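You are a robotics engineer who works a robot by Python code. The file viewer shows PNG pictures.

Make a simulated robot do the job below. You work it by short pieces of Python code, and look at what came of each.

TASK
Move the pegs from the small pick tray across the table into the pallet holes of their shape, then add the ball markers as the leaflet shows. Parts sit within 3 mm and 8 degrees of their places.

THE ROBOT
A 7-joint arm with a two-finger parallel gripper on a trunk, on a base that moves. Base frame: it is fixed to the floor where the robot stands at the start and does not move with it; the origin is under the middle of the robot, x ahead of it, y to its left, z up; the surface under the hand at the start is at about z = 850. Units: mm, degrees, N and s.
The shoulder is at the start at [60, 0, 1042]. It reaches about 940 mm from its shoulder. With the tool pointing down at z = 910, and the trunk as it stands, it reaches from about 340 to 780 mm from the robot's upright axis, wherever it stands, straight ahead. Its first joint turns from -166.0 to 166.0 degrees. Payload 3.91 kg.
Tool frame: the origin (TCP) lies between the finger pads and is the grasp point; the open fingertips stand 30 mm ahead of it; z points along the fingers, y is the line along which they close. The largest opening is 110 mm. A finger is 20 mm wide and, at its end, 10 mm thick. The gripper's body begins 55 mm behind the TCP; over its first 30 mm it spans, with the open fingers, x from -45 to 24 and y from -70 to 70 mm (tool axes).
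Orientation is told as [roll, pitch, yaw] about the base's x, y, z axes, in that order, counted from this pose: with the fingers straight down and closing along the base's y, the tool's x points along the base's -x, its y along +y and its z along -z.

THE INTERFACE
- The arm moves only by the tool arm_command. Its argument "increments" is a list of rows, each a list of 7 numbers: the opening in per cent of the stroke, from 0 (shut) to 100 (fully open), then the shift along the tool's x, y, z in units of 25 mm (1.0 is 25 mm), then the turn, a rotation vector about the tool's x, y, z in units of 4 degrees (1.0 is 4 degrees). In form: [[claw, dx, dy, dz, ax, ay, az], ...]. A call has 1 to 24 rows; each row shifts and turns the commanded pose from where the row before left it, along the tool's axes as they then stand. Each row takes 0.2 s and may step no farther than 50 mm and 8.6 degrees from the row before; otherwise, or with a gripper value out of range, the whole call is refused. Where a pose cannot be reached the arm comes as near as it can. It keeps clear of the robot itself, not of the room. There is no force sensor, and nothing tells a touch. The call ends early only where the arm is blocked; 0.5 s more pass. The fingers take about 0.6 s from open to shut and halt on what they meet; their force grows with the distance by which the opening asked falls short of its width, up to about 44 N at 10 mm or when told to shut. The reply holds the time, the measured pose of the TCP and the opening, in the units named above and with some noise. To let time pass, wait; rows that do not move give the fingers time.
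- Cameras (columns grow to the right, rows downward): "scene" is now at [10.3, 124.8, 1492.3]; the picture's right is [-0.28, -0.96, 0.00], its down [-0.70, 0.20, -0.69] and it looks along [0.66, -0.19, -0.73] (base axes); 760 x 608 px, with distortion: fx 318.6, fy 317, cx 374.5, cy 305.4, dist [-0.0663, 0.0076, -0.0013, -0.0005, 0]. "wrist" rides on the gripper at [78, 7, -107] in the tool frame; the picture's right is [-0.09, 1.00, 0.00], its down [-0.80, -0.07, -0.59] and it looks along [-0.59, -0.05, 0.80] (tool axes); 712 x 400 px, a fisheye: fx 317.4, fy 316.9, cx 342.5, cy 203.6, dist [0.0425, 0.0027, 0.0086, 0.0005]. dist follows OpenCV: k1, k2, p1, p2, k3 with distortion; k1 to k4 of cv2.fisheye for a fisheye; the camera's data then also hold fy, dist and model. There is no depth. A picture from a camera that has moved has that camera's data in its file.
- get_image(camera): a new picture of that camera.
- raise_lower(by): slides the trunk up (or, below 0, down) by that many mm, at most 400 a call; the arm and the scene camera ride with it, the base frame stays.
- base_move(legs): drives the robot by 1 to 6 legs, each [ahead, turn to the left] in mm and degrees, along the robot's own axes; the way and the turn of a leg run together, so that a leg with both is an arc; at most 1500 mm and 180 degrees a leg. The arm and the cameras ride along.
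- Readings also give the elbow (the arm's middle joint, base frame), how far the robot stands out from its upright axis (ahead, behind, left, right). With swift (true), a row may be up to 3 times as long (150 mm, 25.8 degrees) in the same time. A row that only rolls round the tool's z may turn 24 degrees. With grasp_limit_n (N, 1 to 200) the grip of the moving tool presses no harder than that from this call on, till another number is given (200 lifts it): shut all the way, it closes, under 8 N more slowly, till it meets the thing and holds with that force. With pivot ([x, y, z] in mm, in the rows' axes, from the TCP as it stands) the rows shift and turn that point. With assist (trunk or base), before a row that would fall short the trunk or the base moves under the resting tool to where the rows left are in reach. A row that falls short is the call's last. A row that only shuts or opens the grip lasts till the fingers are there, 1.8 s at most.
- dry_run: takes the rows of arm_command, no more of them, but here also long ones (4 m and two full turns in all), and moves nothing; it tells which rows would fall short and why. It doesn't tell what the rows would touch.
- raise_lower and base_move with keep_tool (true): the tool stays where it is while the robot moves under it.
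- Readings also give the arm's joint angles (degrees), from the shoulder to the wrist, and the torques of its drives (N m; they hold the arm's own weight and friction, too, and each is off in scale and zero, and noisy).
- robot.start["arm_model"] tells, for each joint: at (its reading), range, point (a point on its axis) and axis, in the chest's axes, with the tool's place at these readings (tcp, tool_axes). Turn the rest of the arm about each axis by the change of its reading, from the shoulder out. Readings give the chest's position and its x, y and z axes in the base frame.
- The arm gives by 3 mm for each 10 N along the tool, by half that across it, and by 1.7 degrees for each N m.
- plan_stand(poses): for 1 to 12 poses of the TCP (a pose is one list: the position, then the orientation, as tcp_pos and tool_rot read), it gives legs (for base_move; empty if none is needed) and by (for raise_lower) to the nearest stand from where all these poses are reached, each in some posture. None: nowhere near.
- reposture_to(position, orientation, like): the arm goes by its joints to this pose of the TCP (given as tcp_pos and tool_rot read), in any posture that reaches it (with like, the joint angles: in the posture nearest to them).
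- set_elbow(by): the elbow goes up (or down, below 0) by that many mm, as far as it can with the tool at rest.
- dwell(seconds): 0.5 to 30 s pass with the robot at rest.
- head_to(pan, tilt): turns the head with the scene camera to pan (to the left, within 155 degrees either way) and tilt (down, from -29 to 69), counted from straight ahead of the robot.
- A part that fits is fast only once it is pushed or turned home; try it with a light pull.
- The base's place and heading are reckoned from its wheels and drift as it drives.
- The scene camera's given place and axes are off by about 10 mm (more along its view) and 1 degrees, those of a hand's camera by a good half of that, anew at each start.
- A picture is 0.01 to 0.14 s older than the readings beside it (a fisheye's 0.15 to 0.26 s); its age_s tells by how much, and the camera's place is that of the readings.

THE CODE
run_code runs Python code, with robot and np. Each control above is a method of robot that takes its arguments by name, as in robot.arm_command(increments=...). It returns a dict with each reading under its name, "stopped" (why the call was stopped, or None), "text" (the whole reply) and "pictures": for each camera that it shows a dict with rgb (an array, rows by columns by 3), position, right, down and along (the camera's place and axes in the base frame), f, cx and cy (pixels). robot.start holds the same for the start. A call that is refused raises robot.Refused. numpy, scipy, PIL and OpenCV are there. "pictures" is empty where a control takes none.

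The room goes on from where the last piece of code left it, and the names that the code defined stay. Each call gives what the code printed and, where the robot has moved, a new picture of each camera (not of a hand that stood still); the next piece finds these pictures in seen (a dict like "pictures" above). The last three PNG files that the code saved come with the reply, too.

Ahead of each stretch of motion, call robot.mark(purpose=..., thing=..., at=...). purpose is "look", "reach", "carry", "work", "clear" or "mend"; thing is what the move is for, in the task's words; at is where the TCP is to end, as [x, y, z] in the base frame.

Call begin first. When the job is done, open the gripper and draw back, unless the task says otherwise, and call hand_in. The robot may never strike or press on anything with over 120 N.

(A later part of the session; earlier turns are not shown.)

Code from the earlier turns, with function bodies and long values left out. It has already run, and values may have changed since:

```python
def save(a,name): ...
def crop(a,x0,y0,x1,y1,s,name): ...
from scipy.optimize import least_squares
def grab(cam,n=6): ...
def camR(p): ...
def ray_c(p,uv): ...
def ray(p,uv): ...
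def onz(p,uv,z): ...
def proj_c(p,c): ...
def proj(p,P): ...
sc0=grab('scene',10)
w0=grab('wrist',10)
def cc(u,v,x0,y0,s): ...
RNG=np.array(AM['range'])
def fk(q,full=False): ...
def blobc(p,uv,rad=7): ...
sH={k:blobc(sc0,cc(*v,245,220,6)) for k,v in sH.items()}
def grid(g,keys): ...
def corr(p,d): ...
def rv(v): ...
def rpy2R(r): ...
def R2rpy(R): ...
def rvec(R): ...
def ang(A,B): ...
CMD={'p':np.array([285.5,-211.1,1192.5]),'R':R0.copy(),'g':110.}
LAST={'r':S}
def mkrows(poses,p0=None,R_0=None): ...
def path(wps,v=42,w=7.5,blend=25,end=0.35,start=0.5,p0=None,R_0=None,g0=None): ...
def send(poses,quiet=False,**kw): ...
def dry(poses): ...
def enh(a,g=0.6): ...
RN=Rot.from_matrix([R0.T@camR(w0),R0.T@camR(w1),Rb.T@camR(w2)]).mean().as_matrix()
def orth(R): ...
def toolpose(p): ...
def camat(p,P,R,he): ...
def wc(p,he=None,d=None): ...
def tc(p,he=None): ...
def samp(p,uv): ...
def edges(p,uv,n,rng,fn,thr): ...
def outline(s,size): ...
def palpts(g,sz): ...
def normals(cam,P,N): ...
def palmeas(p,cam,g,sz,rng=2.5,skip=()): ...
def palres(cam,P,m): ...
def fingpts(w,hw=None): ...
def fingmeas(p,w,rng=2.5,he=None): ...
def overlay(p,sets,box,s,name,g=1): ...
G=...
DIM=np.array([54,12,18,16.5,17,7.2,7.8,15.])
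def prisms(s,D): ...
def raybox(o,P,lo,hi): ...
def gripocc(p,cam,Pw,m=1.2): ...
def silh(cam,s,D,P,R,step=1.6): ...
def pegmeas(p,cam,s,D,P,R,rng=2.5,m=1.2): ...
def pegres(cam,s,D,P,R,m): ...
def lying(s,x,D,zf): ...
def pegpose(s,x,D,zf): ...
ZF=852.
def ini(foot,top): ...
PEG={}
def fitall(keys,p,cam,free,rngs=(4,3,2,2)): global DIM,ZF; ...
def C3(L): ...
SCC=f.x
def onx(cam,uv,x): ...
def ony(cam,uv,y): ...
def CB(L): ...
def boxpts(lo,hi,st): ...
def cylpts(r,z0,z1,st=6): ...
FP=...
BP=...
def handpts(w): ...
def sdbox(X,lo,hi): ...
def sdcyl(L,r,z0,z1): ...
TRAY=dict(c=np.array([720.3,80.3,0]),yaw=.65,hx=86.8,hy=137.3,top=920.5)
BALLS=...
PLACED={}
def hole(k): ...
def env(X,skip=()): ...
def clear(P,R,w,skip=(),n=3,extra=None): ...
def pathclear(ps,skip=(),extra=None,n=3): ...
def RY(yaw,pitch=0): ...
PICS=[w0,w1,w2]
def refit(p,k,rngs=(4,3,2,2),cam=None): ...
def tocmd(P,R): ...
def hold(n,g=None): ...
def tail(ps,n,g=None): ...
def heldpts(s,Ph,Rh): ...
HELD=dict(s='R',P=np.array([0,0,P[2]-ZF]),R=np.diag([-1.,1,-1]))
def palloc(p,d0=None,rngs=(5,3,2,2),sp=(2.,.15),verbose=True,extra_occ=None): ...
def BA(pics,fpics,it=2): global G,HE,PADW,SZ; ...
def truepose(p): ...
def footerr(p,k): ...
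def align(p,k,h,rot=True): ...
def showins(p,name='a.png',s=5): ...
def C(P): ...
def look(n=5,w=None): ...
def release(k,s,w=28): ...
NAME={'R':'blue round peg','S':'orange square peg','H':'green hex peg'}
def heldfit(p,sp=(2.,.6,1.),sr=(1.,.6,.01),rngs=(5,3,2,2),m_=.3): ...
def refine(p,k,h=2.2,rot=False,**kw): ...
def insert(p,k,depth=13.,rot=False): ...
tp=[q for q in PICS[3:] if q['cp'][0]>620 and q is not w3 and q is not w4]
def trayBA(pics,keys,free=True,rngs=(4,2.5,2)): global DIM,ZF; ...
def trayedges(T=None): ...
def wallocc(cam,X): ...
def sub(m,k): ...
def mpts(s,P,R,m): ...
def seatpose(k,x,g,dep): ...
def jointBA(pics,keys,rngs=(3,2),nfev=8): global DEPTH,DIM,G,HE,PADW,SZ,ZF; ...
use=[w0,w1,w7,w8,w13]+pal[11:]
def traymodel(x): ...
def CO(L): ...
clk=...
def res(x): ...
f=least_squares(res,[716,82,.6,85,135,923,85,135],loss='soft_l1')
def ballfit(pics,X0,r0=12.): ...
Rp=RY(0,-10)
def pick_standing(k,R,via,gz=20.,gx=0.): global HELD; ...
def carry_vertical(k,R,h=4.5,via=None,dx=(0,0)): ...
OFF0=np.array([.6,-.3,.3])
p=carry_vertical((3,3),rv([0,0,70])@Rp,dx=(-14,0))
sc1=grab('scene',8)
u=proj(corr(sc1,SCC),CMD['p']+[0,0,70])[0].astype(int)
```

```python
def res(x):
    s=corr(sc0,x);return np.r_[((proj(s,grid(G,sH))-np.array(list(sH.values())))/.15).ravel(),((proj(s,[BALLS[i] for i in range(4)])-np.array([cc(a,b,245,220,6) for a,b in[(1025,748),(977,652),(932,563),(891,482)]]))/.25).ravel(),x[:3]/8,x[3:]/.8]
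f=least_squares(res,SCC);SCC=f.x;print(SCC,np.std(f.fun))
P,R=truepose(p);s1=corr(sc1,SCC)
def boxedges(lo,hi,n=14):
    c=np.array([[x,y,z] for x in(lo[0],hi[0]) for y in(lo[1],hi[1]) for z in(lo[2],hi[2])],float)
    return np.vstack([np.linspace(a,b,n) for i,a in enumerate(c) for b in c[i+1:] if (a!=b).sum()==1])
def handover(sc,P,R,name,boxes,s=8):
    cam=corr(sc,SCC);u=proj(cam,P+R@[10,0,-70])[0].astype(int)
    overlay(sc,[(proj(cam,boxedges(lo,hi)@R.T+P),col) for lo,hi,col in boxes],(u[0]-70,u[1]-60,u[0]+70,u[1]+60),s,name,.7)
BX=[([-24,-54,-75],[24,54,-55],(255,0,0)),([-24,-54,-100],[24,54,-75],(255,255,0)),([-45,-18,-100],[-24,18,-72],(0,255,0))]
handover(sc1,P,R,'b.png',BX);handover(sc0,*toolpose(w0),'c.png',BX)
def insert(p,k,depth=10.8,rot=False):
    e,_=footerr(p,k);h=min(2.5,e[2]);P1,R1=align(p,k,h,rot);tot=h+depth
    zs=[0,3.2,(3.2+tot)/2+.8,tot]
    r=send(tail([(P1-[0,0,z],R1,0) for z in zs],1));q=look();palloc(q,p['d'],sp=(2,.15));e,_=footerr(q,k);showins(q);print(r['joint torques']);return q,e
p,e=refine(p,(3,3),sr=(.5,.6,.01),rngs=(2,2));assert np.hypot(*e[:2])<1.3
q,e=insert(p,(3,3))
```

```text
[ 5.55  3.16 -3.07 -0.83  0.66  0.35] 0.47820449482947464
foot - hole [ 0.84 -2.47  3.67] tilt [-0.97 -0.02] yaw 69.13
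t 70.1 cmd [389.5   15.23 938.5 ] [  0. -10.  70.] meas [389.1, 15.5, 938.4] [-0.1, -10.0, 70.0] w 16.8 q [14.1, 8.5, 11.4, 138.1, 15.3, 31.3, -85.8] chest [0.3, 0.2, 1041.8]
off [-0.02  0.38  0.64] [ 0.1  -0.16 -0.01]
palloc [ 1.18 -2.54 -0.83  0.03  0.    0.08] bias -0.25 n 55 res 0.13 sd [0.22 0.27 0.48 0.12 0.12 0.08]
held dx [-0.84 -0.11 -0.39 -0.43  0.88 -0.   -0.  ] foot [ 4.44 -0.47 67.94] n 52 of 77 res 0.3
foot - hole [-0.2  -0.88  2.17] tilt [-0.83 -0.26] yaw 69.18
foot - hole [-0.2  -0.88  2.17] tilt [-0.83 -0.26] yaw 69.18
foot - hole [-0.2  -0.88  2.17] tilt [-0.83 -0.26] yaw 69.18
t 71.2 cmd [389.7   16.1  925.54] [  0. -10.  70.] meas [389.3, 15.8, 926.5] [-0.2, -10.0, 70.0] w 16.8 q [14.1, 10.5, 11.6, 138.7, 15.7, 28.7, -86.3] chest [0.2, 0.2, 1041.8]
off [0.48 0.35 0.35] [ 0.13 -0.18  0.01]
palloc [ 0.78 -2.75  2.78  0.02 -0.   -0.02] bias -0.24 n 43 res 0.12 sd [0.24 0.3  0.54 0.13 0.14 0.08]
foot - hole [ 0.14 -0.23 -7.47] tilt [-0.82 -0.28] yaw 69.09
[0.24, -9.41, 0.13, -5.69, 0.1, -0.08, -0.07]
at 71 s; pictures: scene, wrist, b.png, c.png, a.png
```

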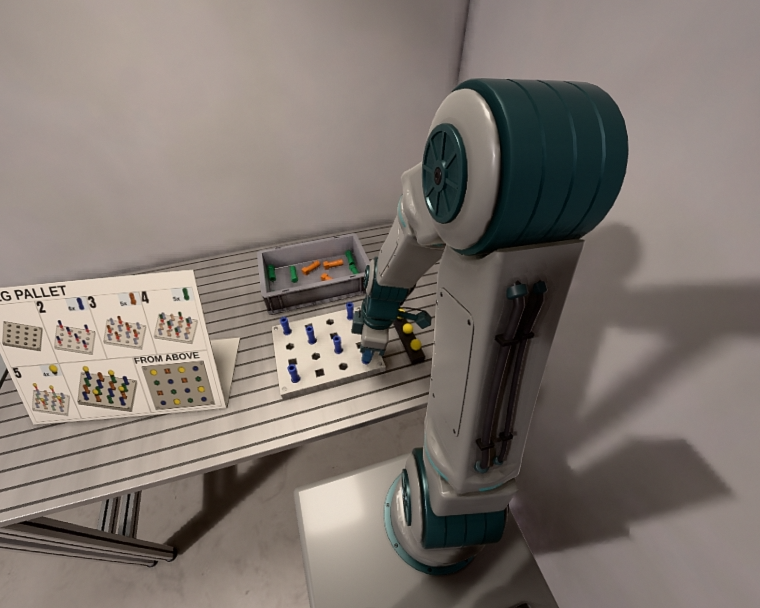

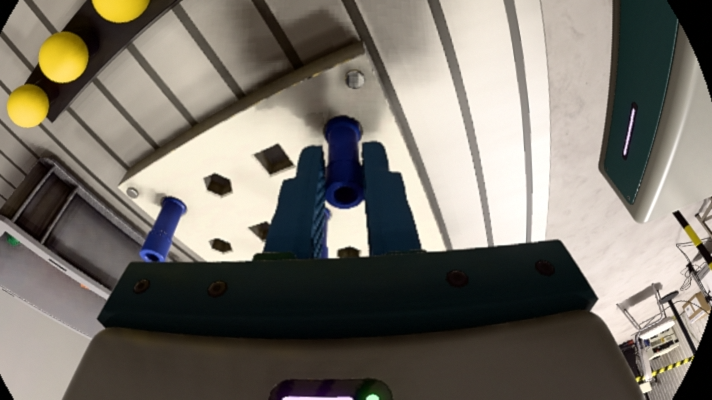

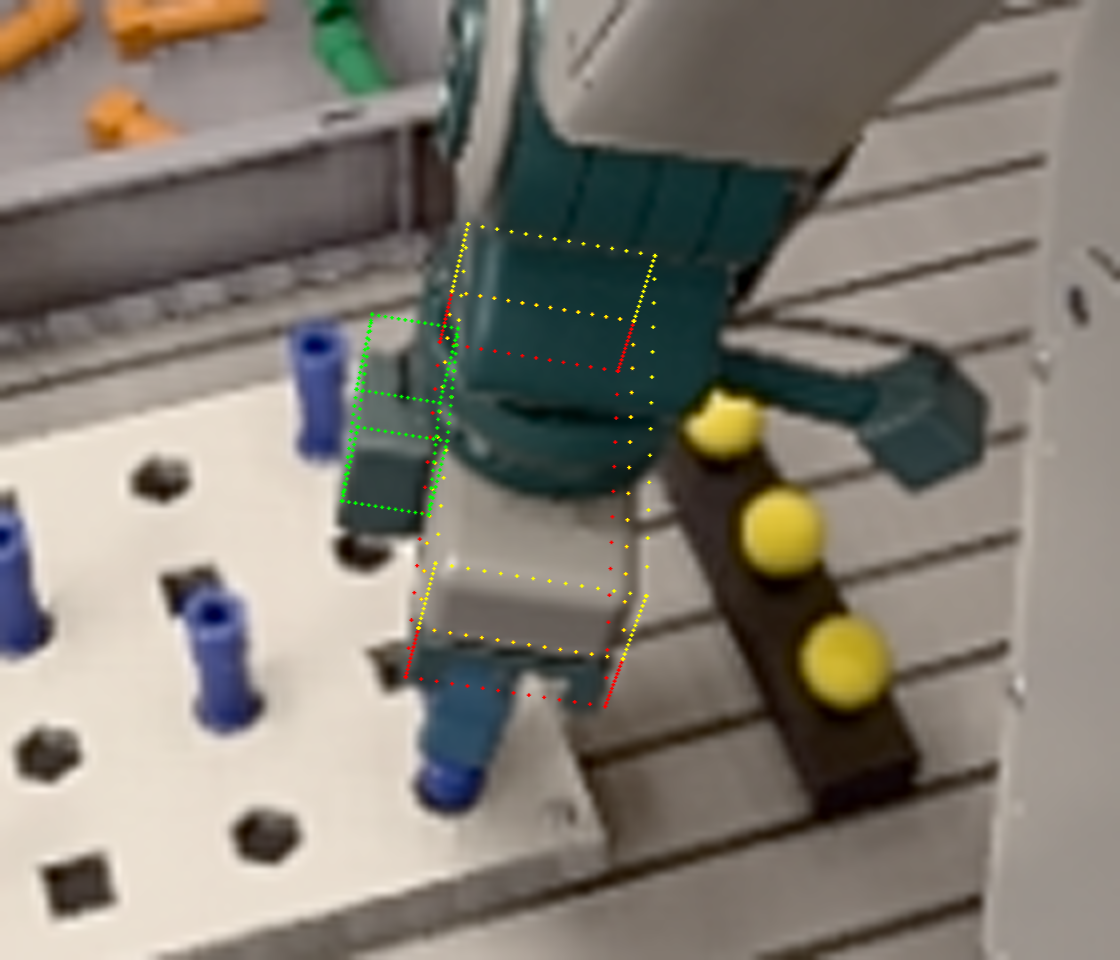

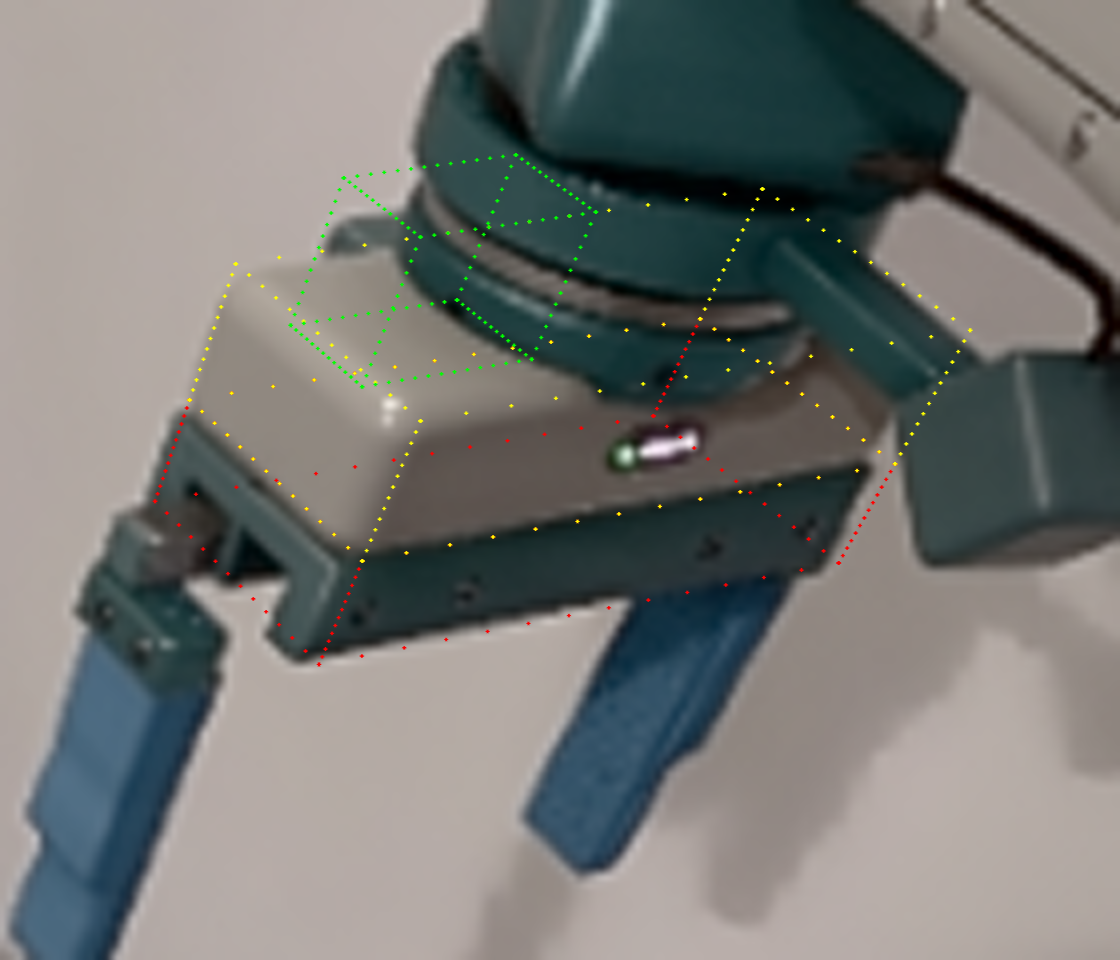

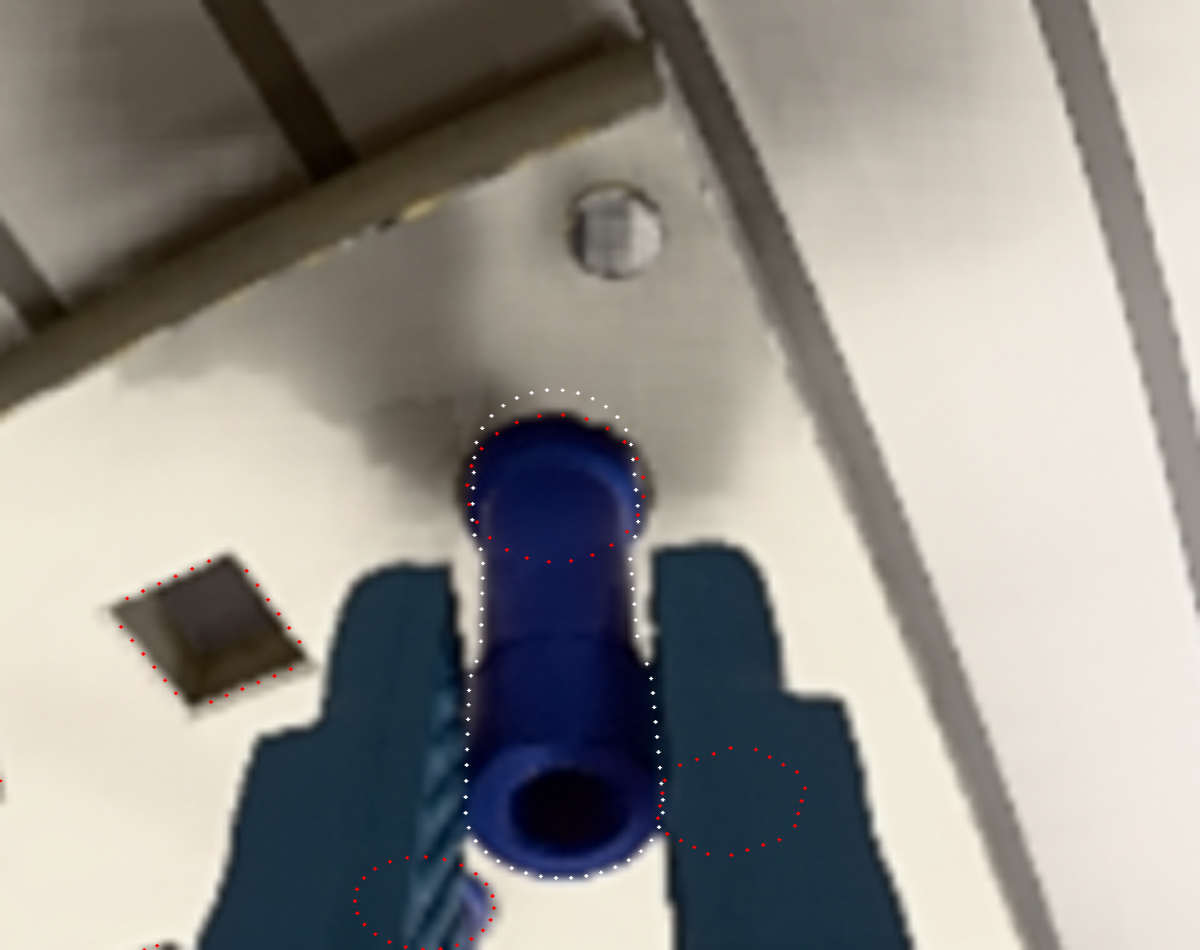

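```python
PLACED[(3,3)]='R'
def incrop(sc,P,R,uv,s=8):
    cam=corr(sc,SCC);u=proj(cam,P+R@[10,0,-70])[0].astype(int);return cam,np.array([cc(a,b,u[0]-70,u[1]-60,s) for a,b in uv])
P1_,R1_=truepose(PICS[-3]);P0_,R0_=toolpose(w0)
ca,ua=incrop(sc1,P1_,R1_,[(352,445),(338,528),(367,352)]);cb,ub=incrop(sc0,P0_,R0_,[(333,220)])
f=least_squares(lambda x:np.r_[(proj(ca,np.array([[-45,x[0],x[1]],[-45,x[0],x[2]],[-45,x[3],x[1]]])@R1_.T+P1_)-ua).ravel(),(proj(cb,np.array([[-45,x[0],x[1]]])@R0_.T+P0_)-ub).ravel()],[18,-90,-65,-18]);print(f.x,f.fun)
BP['conn']=boxpts([-45.5,-19,-94],[-24,19,-63],4);BP['rail']=boxpts([-24,-54.5,-100],[24,54.5,-55],5)
FP['tip']=boxpts([-10,0,3],[10,9.5,30],2.4)
def ik(P,R,q0=None,chest=1042.):
    q0=np.array(LAST['r']['joint angles']) if q0 is None else np.array(q0,float)
    def res(q):
        p,Rr=fk(q);return np.r_[p+[0,0,chest]-P,rvec(Rr@R.T)*4,(q-q0)*.002,q[2]*.004]
    f=least_squares(res,np.clip(q0,RNG[:,0]+1.1,RNG[:,1]-1.1),bounds=(RNG[:,0]+1,RNG[:,1]-1));return f.x,np.linalg.norm(f.fun[:6])
def lygrasp(x,phi,sc=55.,c=2.,lat=0.):
    """tool pose for a lying peg (foot x,y,heading); hand leans phi toward the top, camera on that side"""
    h=np.array([np.cos(x[2]),np.sin(x[2]),0]);up=np.array([0,0,1.]);f=np.radians(phi)
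    z=-(np.cos(f)*up+np.sin(f)*h);xx=np.cos(f)*h-np.sin(f)*up;R=np.c_[xx,np.cross(z,xx),z]
    return np.array([x[0],x[1],ZF+c])+h*sc+R[:,1]*lat-R@[9.7,0,30],R
def wdist(P,R): return np.linalg.norm(P-205*R[:,2]-[60,0,1042])
for k in PEG:
    for phi in(20,25,28,30,33):
        for sc in(50,56):
            P,R=lygrasp(PEG[k][1],phi,sc);cl=[c for c in clear(P,R,24,[k],5) if c[1]!='floor'][:2];print(k,phi,sc,cl,round(wdist(P,R)),end=' | ')
        print()
```

```text
[ 16.99 -92.02 -60.01 -12.72] [ 0.14 -0.02 -0.28 -0.06 -0.24 -0.03 -0.04  0.  ]
O1 20 50 [(-6.5, 'wall', 'tip'), (20.0, 'O3', 'fing')] 590 | O1 20 56 [(-6.5, 'wall', 'tip'), (15.6, 'O3', 'tip')] 591 | 
O1 25 50 [(-6.5, 'wall', 'tip'), (18.1, 'O3', 'fing')] 592 | O1 25 56 [(-6.5, 'wall', 'tip'), (14.5, 'O3', 'tip')] 593 | 
O1 28 50 [(-6.5, 'wall', 'tip'), (16.9, 'O3', 'fing')] 593 | O1 28 56 [(-6.5, 'wall', 'tip'), (13.6, 'O3', 'fing')] 594 | 
O1 30 50 [(-6.5, 'wall', 'fing'), (16.1, 'O3', 'fing')] 594 | O1 30 56 [(-6.5, 'wall', 'tip'), (12.8, 'O3', 'fing')] 595 | 
O1 33 50 [(-6.5, 'wall', 'tip'), (14.9, 'O3', 'fing')] 596 | O1 33 56 [(-6.5, 'wall', 'tip'), (11.6, 'O3', 'fing')] 597 | 
O2 20 50 [(-6.5, 'wall', 'tip'), (0.8, 'O3', 'tip')] 591 | O2 20 56 [(-6.5, 'wall', 'tip'), (-2.1, 'O3', 'tip')] 591 | 
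O2 25 50 [(-6.5, 'wall', 'fing'), (0.0, 'O3', 'tip')] 593 | O2 25 56 [(-6.5, 'wall', 'fing'), (-2.6, 'O3', 'tip')] 594 | 
O2 28 50 [(-6.5, 'wall', 'tip'), (-0.5, 'O3', 'tip')] 594 | O2 28 56 [(-6.5, 'wall', 'tip'), (-2.4, 'O3', 'tip')] 596 | 
O2 30 50 [(-6.5, 'wall', 'tip'), (-0.8, 'O3', 'tip')] 596 | O2 30 56 [(-6.5, 'wall', 'fing'), (-2.5, 'O3', 'tip')] 597 | 
O2 33 50 [(-6.5, 'wall', 'tip'), (-1.2, 'O3', 'tip')] 598 | O2 33 56 [(-6.5, 'wall', 'tip'), (-2.7, 'O3', 'tip')] 599 | 
O3 20 50 [(2.1, 'wall', 'carr'), (12.5, 'O1', 'tip')] 561 | O3 20 56 [(1.8, 'wall', 'carr'), (7.0, 'O2', 'tip')] 557 | 
O3 25 50 [(-0.8, 'wall', 'carr'), (11.1, 'O2', 'tip')] 547 | O3 25 56 [(-2.3, 'wall', 'fing'), (5.7, 'O2', 'tip')] 543 | 
O3 28 50 [(-2.6, 'wall', 'carr'), (10.2, 'O2', 'tip')] 539 | O3 28 56 [(-4.2, 'wall', 'fing'), (4.8, 'O2', 'tip')] 535 | 
O3 30 50 [(-3.9, 'wall', 'carr'), (9.5, 'O2', 'tip')] 534 | O3 30 56 [(-5.4, 'wall', 'fing'), (4.3, 'O2', 'tip')] 530 | 
O3 33 50 [(-5.9, 'wall', 'carr'), (8.4, 'O2', 'tip')] 526 | O3 33 56 [(-6.2, 'wall', 'fing'), (3.4, 'O2', 'tip')] 522 | 
O4 20 50 [(11.2, 'wall', 'rail'), (17.6, 'G3', 'fing')] 706 | O4 20 56 [(11.2, 'wall', 'rail'), (13.7, 'G3', 'tip')] 707 | 
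O4 25 50 [(7.2, 'wall', 'rail'), (15.6, 'G3', 'fing')] 708 | O4 25 56 [(7.2, 'wall', 'rail'), (12.1, 'G3', 'fing')] 710 | 
O4 28 50 [(4.6, 'wall', 'rail'), (14.3, 'G3', 'fing')] 710 | O4 28 56 [(4.6, 'wall', 'rail'), (11.0, 'G3', 'fing')] 711 | 
O4 30 50 [(2.7, 'wall', 'rail'), (13.5, 'G3', 'fing')] 711 | O4 30 56 [(2.7, 'wall', 'rail'), (10.3, 'G3', 'fing')] 713 | 
O4 33 50 [(-0.3, 'wall', 'rail'), (12.3, 'G3', 'fing')] 713 | O4 33 56 [(-0.3, 'wall', 'rail'), (9.2, 'G3', 'fing')] 715 | 
O5 20 50 [(-3.5, 'wall', 'fing'), (3.9, 'O4', 'tip')] 750 | O5 20 56 [(-6.5, 'wall', 'fing'), (-0.8, 'O4', 'tip')] 753 | 
O5 25 50 [(-6.0, 'wall', 'fing'), (2.5, 'O4', 'tip')] 760 | O5 25 56 [(-6.2, 'wall', 'fing'), (-1.3, 'O4', 'tip')] 763 | 
O5 28 50 [(-6.4, 'wall', 'fing'), (1.7, 'O4', 'tip')] 766 | O5 28 56 [(-6.4, 'wall', 'fing'), (-1.7, 'O4', 'tip')] 769 | 
O5 30 50 [(-6.3, 'wall', 'fing'), (1.2, 'O4', 'tip')] 770 | O5 30 56 [(-6.5, 'wall', 'fing'), (-2.1, 'O4', 'tip')] 773 | 
O5 33 50 [(-6.5, 'wall', 'fing'), (0.5, 'O4', 'tip')] 775 | O5 33 56 [(-6.3, 'wall', 'fing'), (-2.6, 'O4', 'tip')] 779 | 
G1 20 50 [(-5.5, 'wall', 'fing'), (39.0, 'G2', 'tip')] 574 | G1 20 56 [(-6.3, 'wall', 'fing'), (35.6, 'O1', 'fing')] 570 | 
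G1 25 50 [(-6.5, 'wall', 'fing'), (38.4, 'O1', 'fing')] 562 | G1 25 56 [(-6.5, 'wall', 'fing'), (32.9, 'O1', 'fing')] 558 | 
G1 28 50 [(-6.4, 'wall', 'fing'), (36.5, 'O1', 'fing')] 555 | G1 28 56 [(-6.3, 'wall', 'fing'), (31.2, 'O1', 'fing')] 552 | 
G1 30 50 [(-6.5, 'wall', 'fing'), (35.2, 'O1', 'fing')] 551 | G1 30 56 [(-6.5, 'wall', 'fing'), (30.0, 'O1', 'fing')] 547 | 
G1 33 50 [(-6.5, 'wall', 'fing'), (26.9, '(0, 3)', 'cam')] 544 | G1 33 56 [(-6.4, 'wall', 'fing'), (23.7, '(0, 3)', 'cam')] 541 | 
G2 20 50 [(3.5, 'O5', 'tip'), (4.2, 'wall', 'carr')] 793 | G2 20 56 [(1.8, 'wall', 'carr'), (4.3, 'O5', 'tip')] 799 | 
G2 25 50 [(-0.8, 'wall', 'carr'), (3.5, 'O5', 'tip')] 811 | G2 25 56 [(-2.6, 'wall', 'fing'), (4.7, 'O5', 'tip')] 817 | 
G2 28 50 [(-2.6, 'wall', 'carr'), (3.6, 'O5', 'tip')] 822 | G2 28 56 [(-4.8, 'wall', 'fing'), (5.0, 'O5', 'tip')] 828 | 
G2 30 50 [(-3.9, 'wall', 'carr'), (3.5, 'O5', 'tip')] 829 | G2 30 56 [(-6.5, 'wall', 'fing'), (5.3, 'O5', 'tip')] 835 | 
G2 33 50 [(-5.5, 'wall', 'fing'), (3.6, 'O5', 'tip')] 840 | G2 33 56 [(-6.5, 'wall', 'fing'), (5.7, 'O5', 'tip')] 846 | 
G3 20 50 [(-6.9, 'wall', 'fing'), (15.2, 'O2', 'tip')] 553 | G3 20 56 [(-7.0, 'wall', 'tip'), (9.6, 'O2', 'tip')] 547 | 
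G3 25 50 [(-7.0, 'wall', 'fing'), (13.2, 'O2', 'tip')] 534 | G3 25 56 [(-7.0, 'wall', 'fing'), (7.8, 'O2', 'tip')] 528 | 
G3 28 50 [(-6.9, 'wall', 'fing'), (12.0, 'O2', 'tip')] 523 | G3 28 56 [(-7.0, 'wall', 'tip'), (6.8, 'O2', 'tip')] 517 | 
G3 30 50 [(-7.0, 'wall', 'fing'), (11.1, 'O2', 'tip')] 515 | G3 30 56 [(-7.0, 'wall', 'tip'), (6.1, 'O2', 'tip')] 510 | 
G3 33 50 [(-7.0, 'wall', 'fing'), (9.9, 'O2', 'tip')] 505 | G3 33 56 [(-7.0, 'wall', 'tip'), (4.9, 'O2', 'tip')] 499 | 
G4 20 50 [(-7.0, 'wall', 'fing'), (5.0, 'O4', 'tip')] 620 | G4 20 56 [(-7.0, 'wall', 'fing'), (5.0, 'O4', 'tip')] 614 | 
G4 25 50 [(-7.0, 'wall', 'fing'), (5.0, 'O4', 'tip')] 600 | G4 25 56 [(-7.0, 'wall', 'fing'), (5.0, 'O4', 'tip')] 594 | 
G4 28 50 [(-7.0, 'wall', 'fing'), (5.0, 'O4', 'tip')] 589 | G4 28 56 [(-7.0, 'wall', 'fing'), (5.0, 'O4', 'tip')] 583 | 
G4 30 50 [(-7.0, 'wall', 'fing'), (5.0, 'O4', 'tip')] 581 | G4 30 56 [(-7.0, 'wall', 'fing'), (5.0, 'O4', 'tip')] 575 | 
G4 33 50 [(-7.0, 'wall', 'fing'), (5.0, 'O4', 'tip')] 570 | G4 33 56 [(-7.0, 'wall', 'fing'), (5.0, 'O4', 'tip')] 564 | 
G5 20 50 [(-6.6, 'wall', 'tip'), (31.8, 'G2', 'fing')] 653 | G5 20 56 [(-6.7, 'wall', 'tip'), (30.7, 'G2', 'fing')] 647 | 
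G5 25 50 [(-6.6, 'wall', 'tip'), (30.9, 'G2', 'fing')] 634 | G5 25 56 [(-6.7, 'wall', 'tip'), (30.1, 'G2', 'fing')] 628 | 
G5 28 50 [(-6.7, 'wall', 'fing'), (30.4, 'G2', 'fing')] 623 | G5 28 56 [(-6.7, 'wall', 'fing'), (29.8, 'G2', 'fing')] 617 | 
G5 30 50 [(-6.7, 'wall', 'fing'), (30.1, 'G2', 'fing')] 616 | G5 30 56 [(-6.8, 'wall', 'fing'), (29.6, 'G2', 'fing')] 610 | 
G5 33 50 [(-6.7, 'wall', 'fing'), (29.6, 'G2', 'fing')] 606 | G5 33 56 [(-6.8, 'wall', 'fing'), (29.3, 'G2', 'fing')] 600 |
at 71 s; pictures: none, as the robot has not moved
```

```python
def camboxpts(x,n=10): return boxedges([-x[0],-x[1],-x[2]],[x[0],x[1],0],n)@RN.T+x[3:6]
def crs(sc,P,R,x,name):
    cam=corr(sc,SCC);u=proj(cam,P+R@[80,7,-115])[0].astype(int)
    return overlay(sc,[(proj(cam,camboxpts(x)@R.T+P),(255,0,0))],(u[0]-30,u[1]-30,u[0]+30,u[1]+30),12,None,.7)
xb=np.array([13,13,26,78,7,-107.])
save(np.hstack([crs(sc0,P0_,R0_,xb,''),crs(sc1,P1_,R1_,xb,'')]),'a.png')
```

```text
at 71 s; pictures: a.png
```

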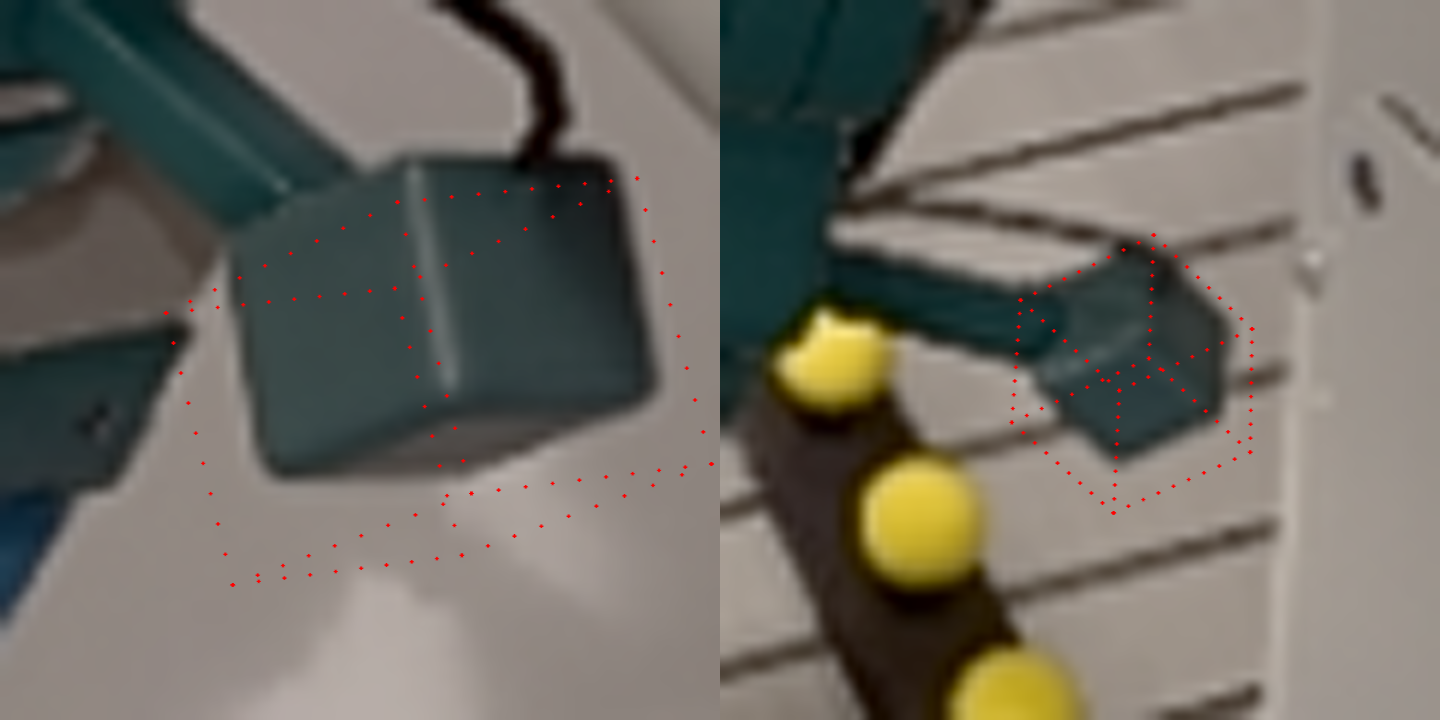

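```python
BP['cam']=np.vstack([boxpts([-12.5,-12.5,-27],[12.5,12.5,0],4),boxpts([-6,-6,0],[6,6,7],4)])@RN.T+[77,7,-108]
def pose2(x,s): return lying(s,x,DIM,ZF)
def heldfrom(s,x,P,R):
    Pp,Rp_=pose2(x,s);return R.T@(Pp-P),R.T@Rp_
def inspose(Ph,Rh,k,lean,h):
    """tool pose with the held peg upright over hole k; the hand leans toward heading lean (deg, relative to the pallet)"""
    a=np.radians(lean)+G[3];yy=np.array([np.cos(a),np.sin(a),0]);W=np.c_[np.cross(yy,[0,0,1.]),yy,[0,0,1.]];R=W@Rh.T
    return hole(k)+[0,0,h]-R@Ph,R
for nm,x in(('-y',[692,182,-90]),('-y',[696,178,-90]),('+y',[700,-12,90])):
    x=np.array([x[0],x[1],np.radians(x[2])])
    for phi in(33,36,38,40,43):
        P,R=lygrasp(x,phi,56);print(nm,phi,[c for c in clear(P,R,26,['O1','O2','O3','O4','O5'],5) if c[1]!='floor'][:3],round(wdist(P,R)))
x=np.array([700,0,0.]);sv=dict(PLACED)
for s,holes in(('S',[(0,1),(1,2),(2,0),(2,3),(3,1)]),('H',[(0,2),(1,0),(1,3),(2,1),(3,2)])):
    for k in holes: PLACED[k]=s
    for k in holes:
        for lean in((-90,90,180,0) if s=='S' else(-90,150,90)):
            out=[]
            for phi in(30,38):
                P,R=lygrasp(x,phi,56);Ph,Rh=heldfrom(s,x,P,R);P,R=inspose(Ph,Rh,k,lean,-10);out.append((clear(P,R,17,[k],1)[0],round(wdist(P,R))))
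            print(k,lean,out)
PLACED.clear();PLACED.update(sv)
```

```text
-y 33 [(2.8, 'G2', 'tip'), (6.8, 'wall', 'rail'), (17.1, 'G1', 'tip')] 632
-y 36 [(2.8, 'G2', 'tip'), (6.7, 'wall', 'rail'), (17.7, 'G1', 'tip')] 632
-y 38 [(2.8, 'G2', 'tip'), (6.6, 'wall', 'rail'), (18.2, 'G1', 'tip')] 632
-y 40 [(2.8, 'G2', 'tip'), (6.5, 'wall', 'rail'), (18.7, 'G1', 'tip')] 632
-y 43 [(2.8, 'G2', 'tip'), (6.1, 'wall', 'cam'), (19.4, 'G1', 'tip')] 633
-y 33 [(-1.1, 'G2', 'tip'), (10.7, 'wall', 'rail'), (22.6, 'G1', 'tip')] 636
-y 36 [(-1.1, 'G2', 'tip'), (9.0, 'wall', 'cam'), (23.2, 'G1', 'tip')] 636
-y 38 [(-1.1, 'G2', 'tip'), (6.8, 'wall', 'cam'), (23.6, 'G1', 'tip')] 636
-y 40 [(-1.1, 'G2', 'tip'), (4.7, 'wall', 'cam'), (24.1, 'G1', 'tip')] 636
-y 43 [(-0.1, 'G2', 'tip'), (2.0, 'wall', 'cam'), (24.8, 'G1', 'tip')] 637
+y 33 [(12.6, 'wall', 'cam'), (47.0, 'G3', 'tip'), (55.5, 'G4', 'tip')] 661
+y 36 [(7.6, 'wall', 'cam'), (47.6, 'G3', 'tip'), (49.3, 'G1', 'cam')] 663
+y 38 [(5.3, 'wall', 'cam'), (44.5, 'G1', 'cam'), (48.1, 'G3', 'tip')] 665
+y 40 [(3.2, 'wall', 'cam'), (39.6, 'G1', 'cam'), (44.3, 'G5', 'cam')] 667
+y 43 [(0.5, 'wall', 'cam'), (32.0, 'G1', 'cam'), (37.1, 'G5', 'cam')] 670
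(0, 1) -90 [((-2.3, '(0, 3)', 'conn'), 479), ((12.5, '(0, 3)', 'conn'), 476)]
(0, 1) 90 [((-95.3, 'leaflet', 'wrist'), 574), ((-76.4, 'leaflet', 'wrist'), 564)]
(0, 1) 180 [((3.3, '(1, 1)', 'fing'), 298), ((8.1, '(1, 1)', 'fing'), 313)]
(0, 1) 0 [((-1.4, 'wall', 'conn'), 685), ((5.3, 'wall', 'conn'), 668)]
(1, 2) -90 [((17.2, '(0, 3)', 'fing'), 447), ((19.2, '(2, 2)', 'tip'), 442)]
(1, 2) 90 [((-40.6, 'leaflet', 'wrist'), 506), ((-23.4, 'leaflet', 'wrist'), 496)]
(1, 2) 180 [((3.3, '(2, 2)', 'fing'), 236), ((8.1, '(2, 2)', 'fing'), 252)]
(1, 2) 0 [((5.6, 'wall', 'flange'), 632), ((23.8, 'wall', 'conn'), 615)]
(2, 0) -90 [((-2.3, '(2, 2)', 'conn'), 381), ((12.5, '(2, 2)', 'conn'), 380)]
(2, 0) 90 [((-117.6, 'leaflet', 'wrist'), 538), ((-105.4, 'leaflet', 'wrist'), 525)]
(2, 0) 180 [((3.3, '(3, 0)', 'fing'), 253), ((8.1, '(3, 0)', 'fing'), 265)]
(2, 0) 0 [((0.6, '(0, 0)', 'conn'), 609), ((12.5, '(0, 0)', 'conn'), 592)]
(2, 3) -90 [((17.0, 'ball1', 'conn'), 424), ((19.2, '(3, 3)', 'tip'), 416)]
(2, 3) 90 [((6.8, '(2, 2)', 'fing'), 438), ((12.8, '(2, 2)', 'fing'), 430)]
(2, 3) 180 [((3.3, '(3, 3)', 'fing'), 180), ((8.1, '(3, 3)', 'fing'), 197)]
(2, 3) 0 [((0.6, '(0, 3)', 'conn'), 582), ((12.5, '(0, 3)', 'conn'), 565)]
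(3, 1) -90 [((-2.3, '(3, 3)', 'conn'), 344), ((12.5, '(3, 3)', 'conn'), 340)]
(3, 1) 90 [((-71.7, 'leaflet', 'wrist'), 467), ((-63.8, 'leaflet', 'wrist'), 455)]
(3, 1) 180 [((27.2, '(3, 0)', 'tip'), 182), ((27.2, '(3, 0)', 'tip'), 195)]
(3, 1) 0 [((0.6, '(1, 1)', 'conn'), 550), ((12.5, '(1, 1)', 'conn'), 533)]
(0, 2) -90 [((6.7, '(0, 3)', 'fing'), 491), ((12.7, '(0, 3)', 'fing'), 486)]
(0, 2) 150 [((-2.7, '(2, 1)', 'conn'), 343), ((2.5, '(1, 2)', 'fing'), 352)]
(0, 2) 90 [((-41.6, 'leaflet', 'wrist'), 545), ((-24.4, 'leaflet', 'wrist'), 537)]
(1, 0) -90 [((-2.3, '(1, 2)', 'conn'), 427), ((12.3, '(1, 2)', 'conn'), 426)]
(1, 0) 150 [((-2.7, 'leaflet', 'wrist'), 376), ((-10.3, 'leaflet', 'wrist'), 379)]
(1, 0) 90 [((-130.9, 'leaflet', 'wrist'), 571), ((-116.7, 'leaflet', 'wrist'), 560)]
(1, 3) -90 [((16.9, 'ball2', 'conn'), 466), ((19.2, '(0, 3)', 'tip'), 459)]
(1, 3) 150 [((-2.7, '(3, 2)', 'conn'), 278), ((2.5, '(2, 3)', 'fing'), 287)]
(1, 3) 90 [((-2.3, '(1, 1)', 'conn'), 479), ((12.3, '(1, 1)', 'conn'), 471)]
(2, 1) -90 [((-2.3, '(2, 3)', 'conn'), 389), ((12.3, '(2, 3)', 'conn'), 385)]
(2, 1) 150 [((-1.4, '(3, 1)', 'fing'), 305), ((2.5, '(3, 1)', 'fing'), 309)]
(2, 1) 90 [((-89.5, 'leaflet', 'wrist'), 501), ((-75.2, 'leaflet', 'wrist'), 490)]
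(3, 2) -90 [((6.7, '(3, 3)', 'fing'), 360), ((12.7, '(3, 3)', 'fing'), 354)]
(3, 2) 150 [((15.5, '(3, 1)', 'fing'), 234), ((15.5, '(3, 1)', 'fing'), 238)]
(3, 2) 90 [((-38.3, 'leaflet', 'wrist'), 431), ((-20.6, 'leaflet', 'wrist'), 420)]
at 71 s; pictures: none, as the robot has not moved
```

```python
def trayloc(p,keys=None,rngs=(6,4,2.5,2),sp=(1.2,.15)):
    keys=list(PEG) if keys is None else keys;d=np.zeros(6)
    for rng in rngs:
        cam=wc(p,None,d);ob=[]
        for k in keys:
            s,x=PEG[k];P,R=pegpose(s,x,DIM,ZF);u=proj(cam,P+R[:,2]*29)[0]
            if not(15<u[0]<700 and -20<u[1]<275): continue
            m=pegmeas(p,cam,s,DIM,P,R,rng);m=sub(m,~wallocc(cam,mpts(s,P,R,m)))
            if len(m['e'])>12: ob.append((k,mpts(s,P,R,m),m))
        def res(x):
            c=wc(p,None,x[:6]);r=[]
            for j,(k,X,m) in enumerate(ob): r.append((((proj(c,X+np.r_[x[7+2*j:9+2*j],0])-m['e'])*m['n']).sum(1)+x[6])/.5)
            r=np.concatenate(r) if r else np.zeros(0)
            return np.r_[np.sign(r)*np.sqrt(np.log1p(r*r)),x[:3]/sp[0],x[3:6]/sp[1],x[6]/.2,x[7:]/.25]
        f=least_squares(res,np.r_[d,np.zeros(1+2*len(ob))]);d=f.x[:6]
    p['d']=d;P,R=truepose(p)
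    print('trayloc',d,[(k,len(m['e'])) for k,X,m in ob],'sd',np.sqrt(np.diag(np.linalg.inv(f.jac.T@f.jac)))[:3],'true-cmd',P-p['cp'],rvec(R@p['cR'].T));return d
def showtray(p,name='a.png',box=(100,0,600,270),s=3):
    cam=wc(p,None,p.get('d'));sets=[(proj(cam,trayedges()),(255,0,0))]
    for s_,x in PEG.values():
        P,R=pegpose(s_,x,DIM,ZF)
        if (P-cam['position'])@cam['along']>20: sets.append((silh(cam,s_,DIM,P,R)[4],(255,255,255)))
    overlay(p,sets,box,s,name,.75)
def cmdfor(p,P,R):
    Pt,Rt=truepose(p);return P-(Pt-p['cp']),p['cR']@Rt.T@R
def go(ps,skip=(),extra=None,minc=2.,n=2,w=None,ign=()):
    cl=pathclear(ps if w is None else [(a,b,w) for a,b,c in ps],skip,extra,7);cl=[c for c in cl if c[1] not in ign];print(len(ps),cl[:5]);assert cl[0][0]>=minc,'clearance'
    if len(ps)<=24: rows=mkrows(ps)
    else: rows=mkrows([ps[i] for i in np.unique(np.linspace(0,len(ps)-1,24).round().astype(int))])
    r=robot.dry_run(increments=rows);assert 'every row' in r['text'],r['text']
    return send(tail(ps,n) if n else ps)
del PLACED[(3,3)];release((3,3),'R')
OFF0=np.array([0,-.3,0.])
Pg,Rg=lygrasp(PEG['O4'][1],30,55);print(Pg,R2rpy(Rg))
robot.mark(purpose='reach',thing='orange square peg',at=Pg.tolist())
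c=CMD['p'];Rm=CMD['R']@rv(rvec(CMD['R'].T@Rg)*.85)
ps=path([(c+[0,0,52],CMD['R'],28,24),(C(Pg+[-25,0,95]),Rm,27),(C(Pg+[0,0,20]),Rg,26,28)],blend=22,end=.3)
go(ps);p=look();trayloc(p);x,m=refit(p,'O4',cam=wc(p,None,p['d']));showtray(p)
```

```text
[758.79 -10.63 889.94] [  0.   -30.    92.31]
15 [(2.8, '(3, 3)', 'tip', 0), (9.7, 'O4', 'tip', 14), (14.6, 'wall', 'fing', 14), (19.6, 'G3', 'tip', 14), (21.8, 'floor', 'tip', 14)]
t 75.4 cmd [758.79 -10.33 909.94] [  0.   -30.    92.31] meas [758.9, -9.1, 909.1] [0.4, -30.1, 92.2] w 26.6 q [14.3, 68.9, 16.8, 37.9, 14.2, 80.0, -102.8] chest [0.5, 0.2, 1041.8]
off [ 1.36  0.2  -0.57] [0.26 0.19 0.03]
trayloc [ 1.11 -1.73 -1.54 -0.03  0.04  0.13] [('O1', 49), ('O5', 35), ('G1', 20), ('G2', 33)] sd [0.36 0.61 0.34] true-cmd [ 2.47 -1.53 -2.11] [0.23 0.23 0.16]
O4 [756.34  50.3 ] [-87.68] shift [ 0.03 -0.62] [0.01] n 15 of 71 res 0.2 bias 0.17
at 75 s; pictures: scene, wrist, a.png
```

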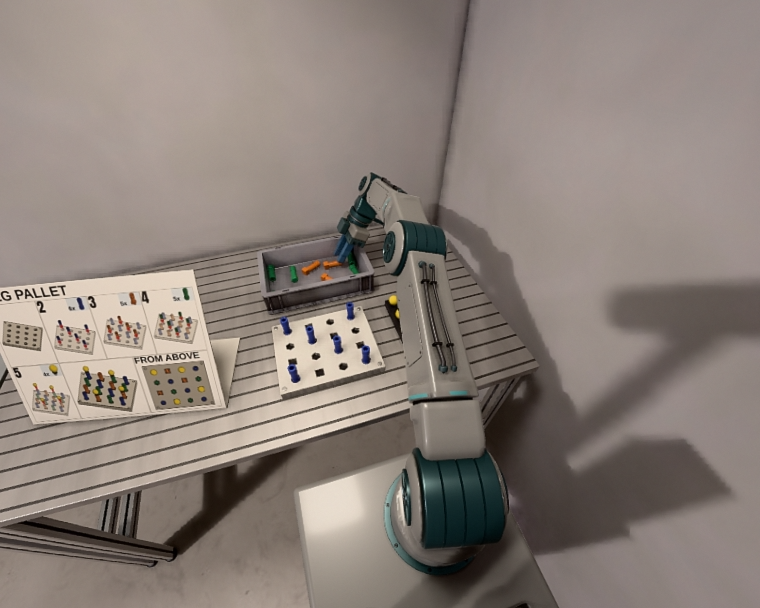

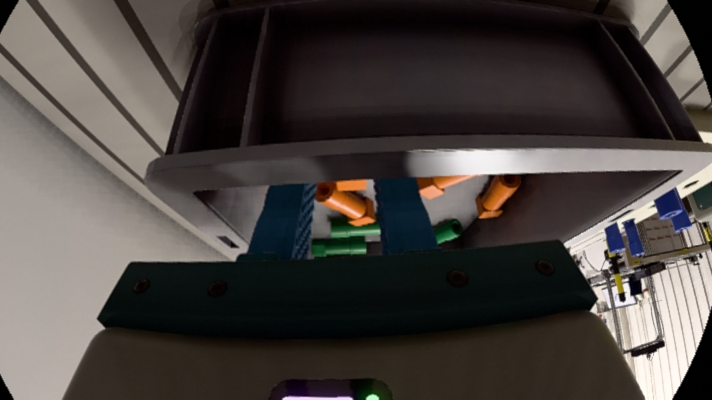

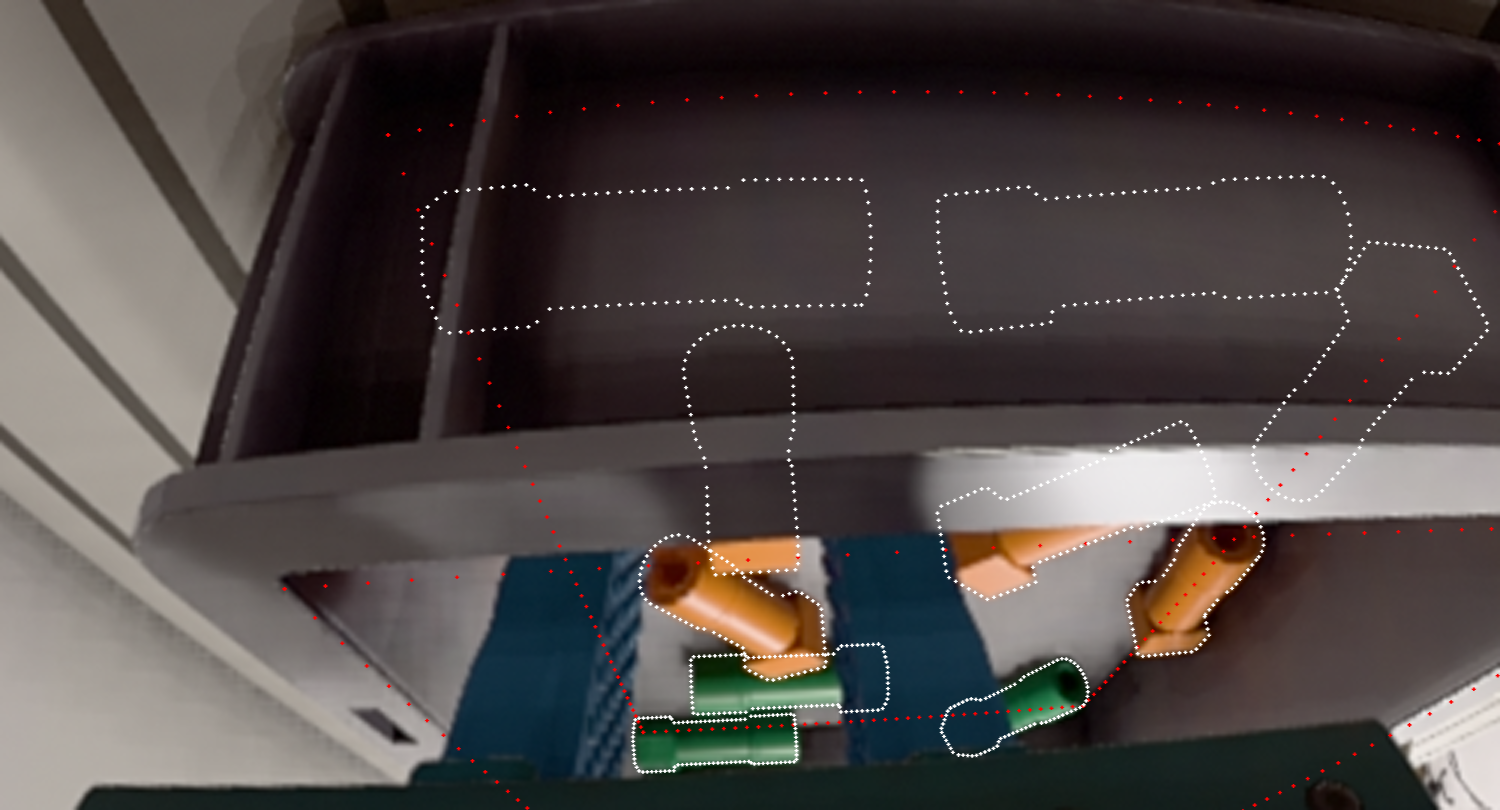

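```python
def grasp_lying(k,Pg,Rg,Pc,Rc,w=25,minc=.8):
    global HELD
    c=CMD['p'];ps=path([(Pc+[0,0,max((c[2]-Pc[2])*.6,0)],Rc,w),(Pc,Rc,w)],v=9,blend=6)
    print(len(ps),clear(Pg,Rg,w,[k],4));send(tail(tail(ps,1),1,0),grasp_limit_n=35);p=look()
    s,x=PEG[k];Ph,Rh=heldfrom(s,x,Pg,Rg);HELD=dict(s=s,P=Ph,R=Rh);del PEG[k];print('held',Ph);return p
Pg,Rg=lygrasp(PEG['O4'][1],30,55);p=grasp_lying('O4',Pg,Rg,Pg-[2.3,-.8,-1.2],rv([-.25,-.2,-.1])@Rg)
crop(enh(p['f32'],.7),200,100,500,270,5,'a.png')
```

```text
4 [(1.8, 'floor', 'tip'), (2.7, 'wall', 'rail'), (10.5, 'G3', 'fing'), (12.3, 'G4', 'tip')]
t 77.0 cmd [756.49  -9.83 891.14] [ -0.22 -29.74  92.32] meas [758.6, -9.3, 891.2] [0.0, -29.9, 92.3] w 17.1 q [14.6, 69.1, 16.9, 40.5, 14.1, 77.1, -103.9] chest [0.5, 0.1, 1041.8]
off [ 1.09 -0.29  0.22] [0.4  0.13 0.19]
held [-41.26   0.    51.73]
at 77 s; pictures: scene, wrist, a.png
```

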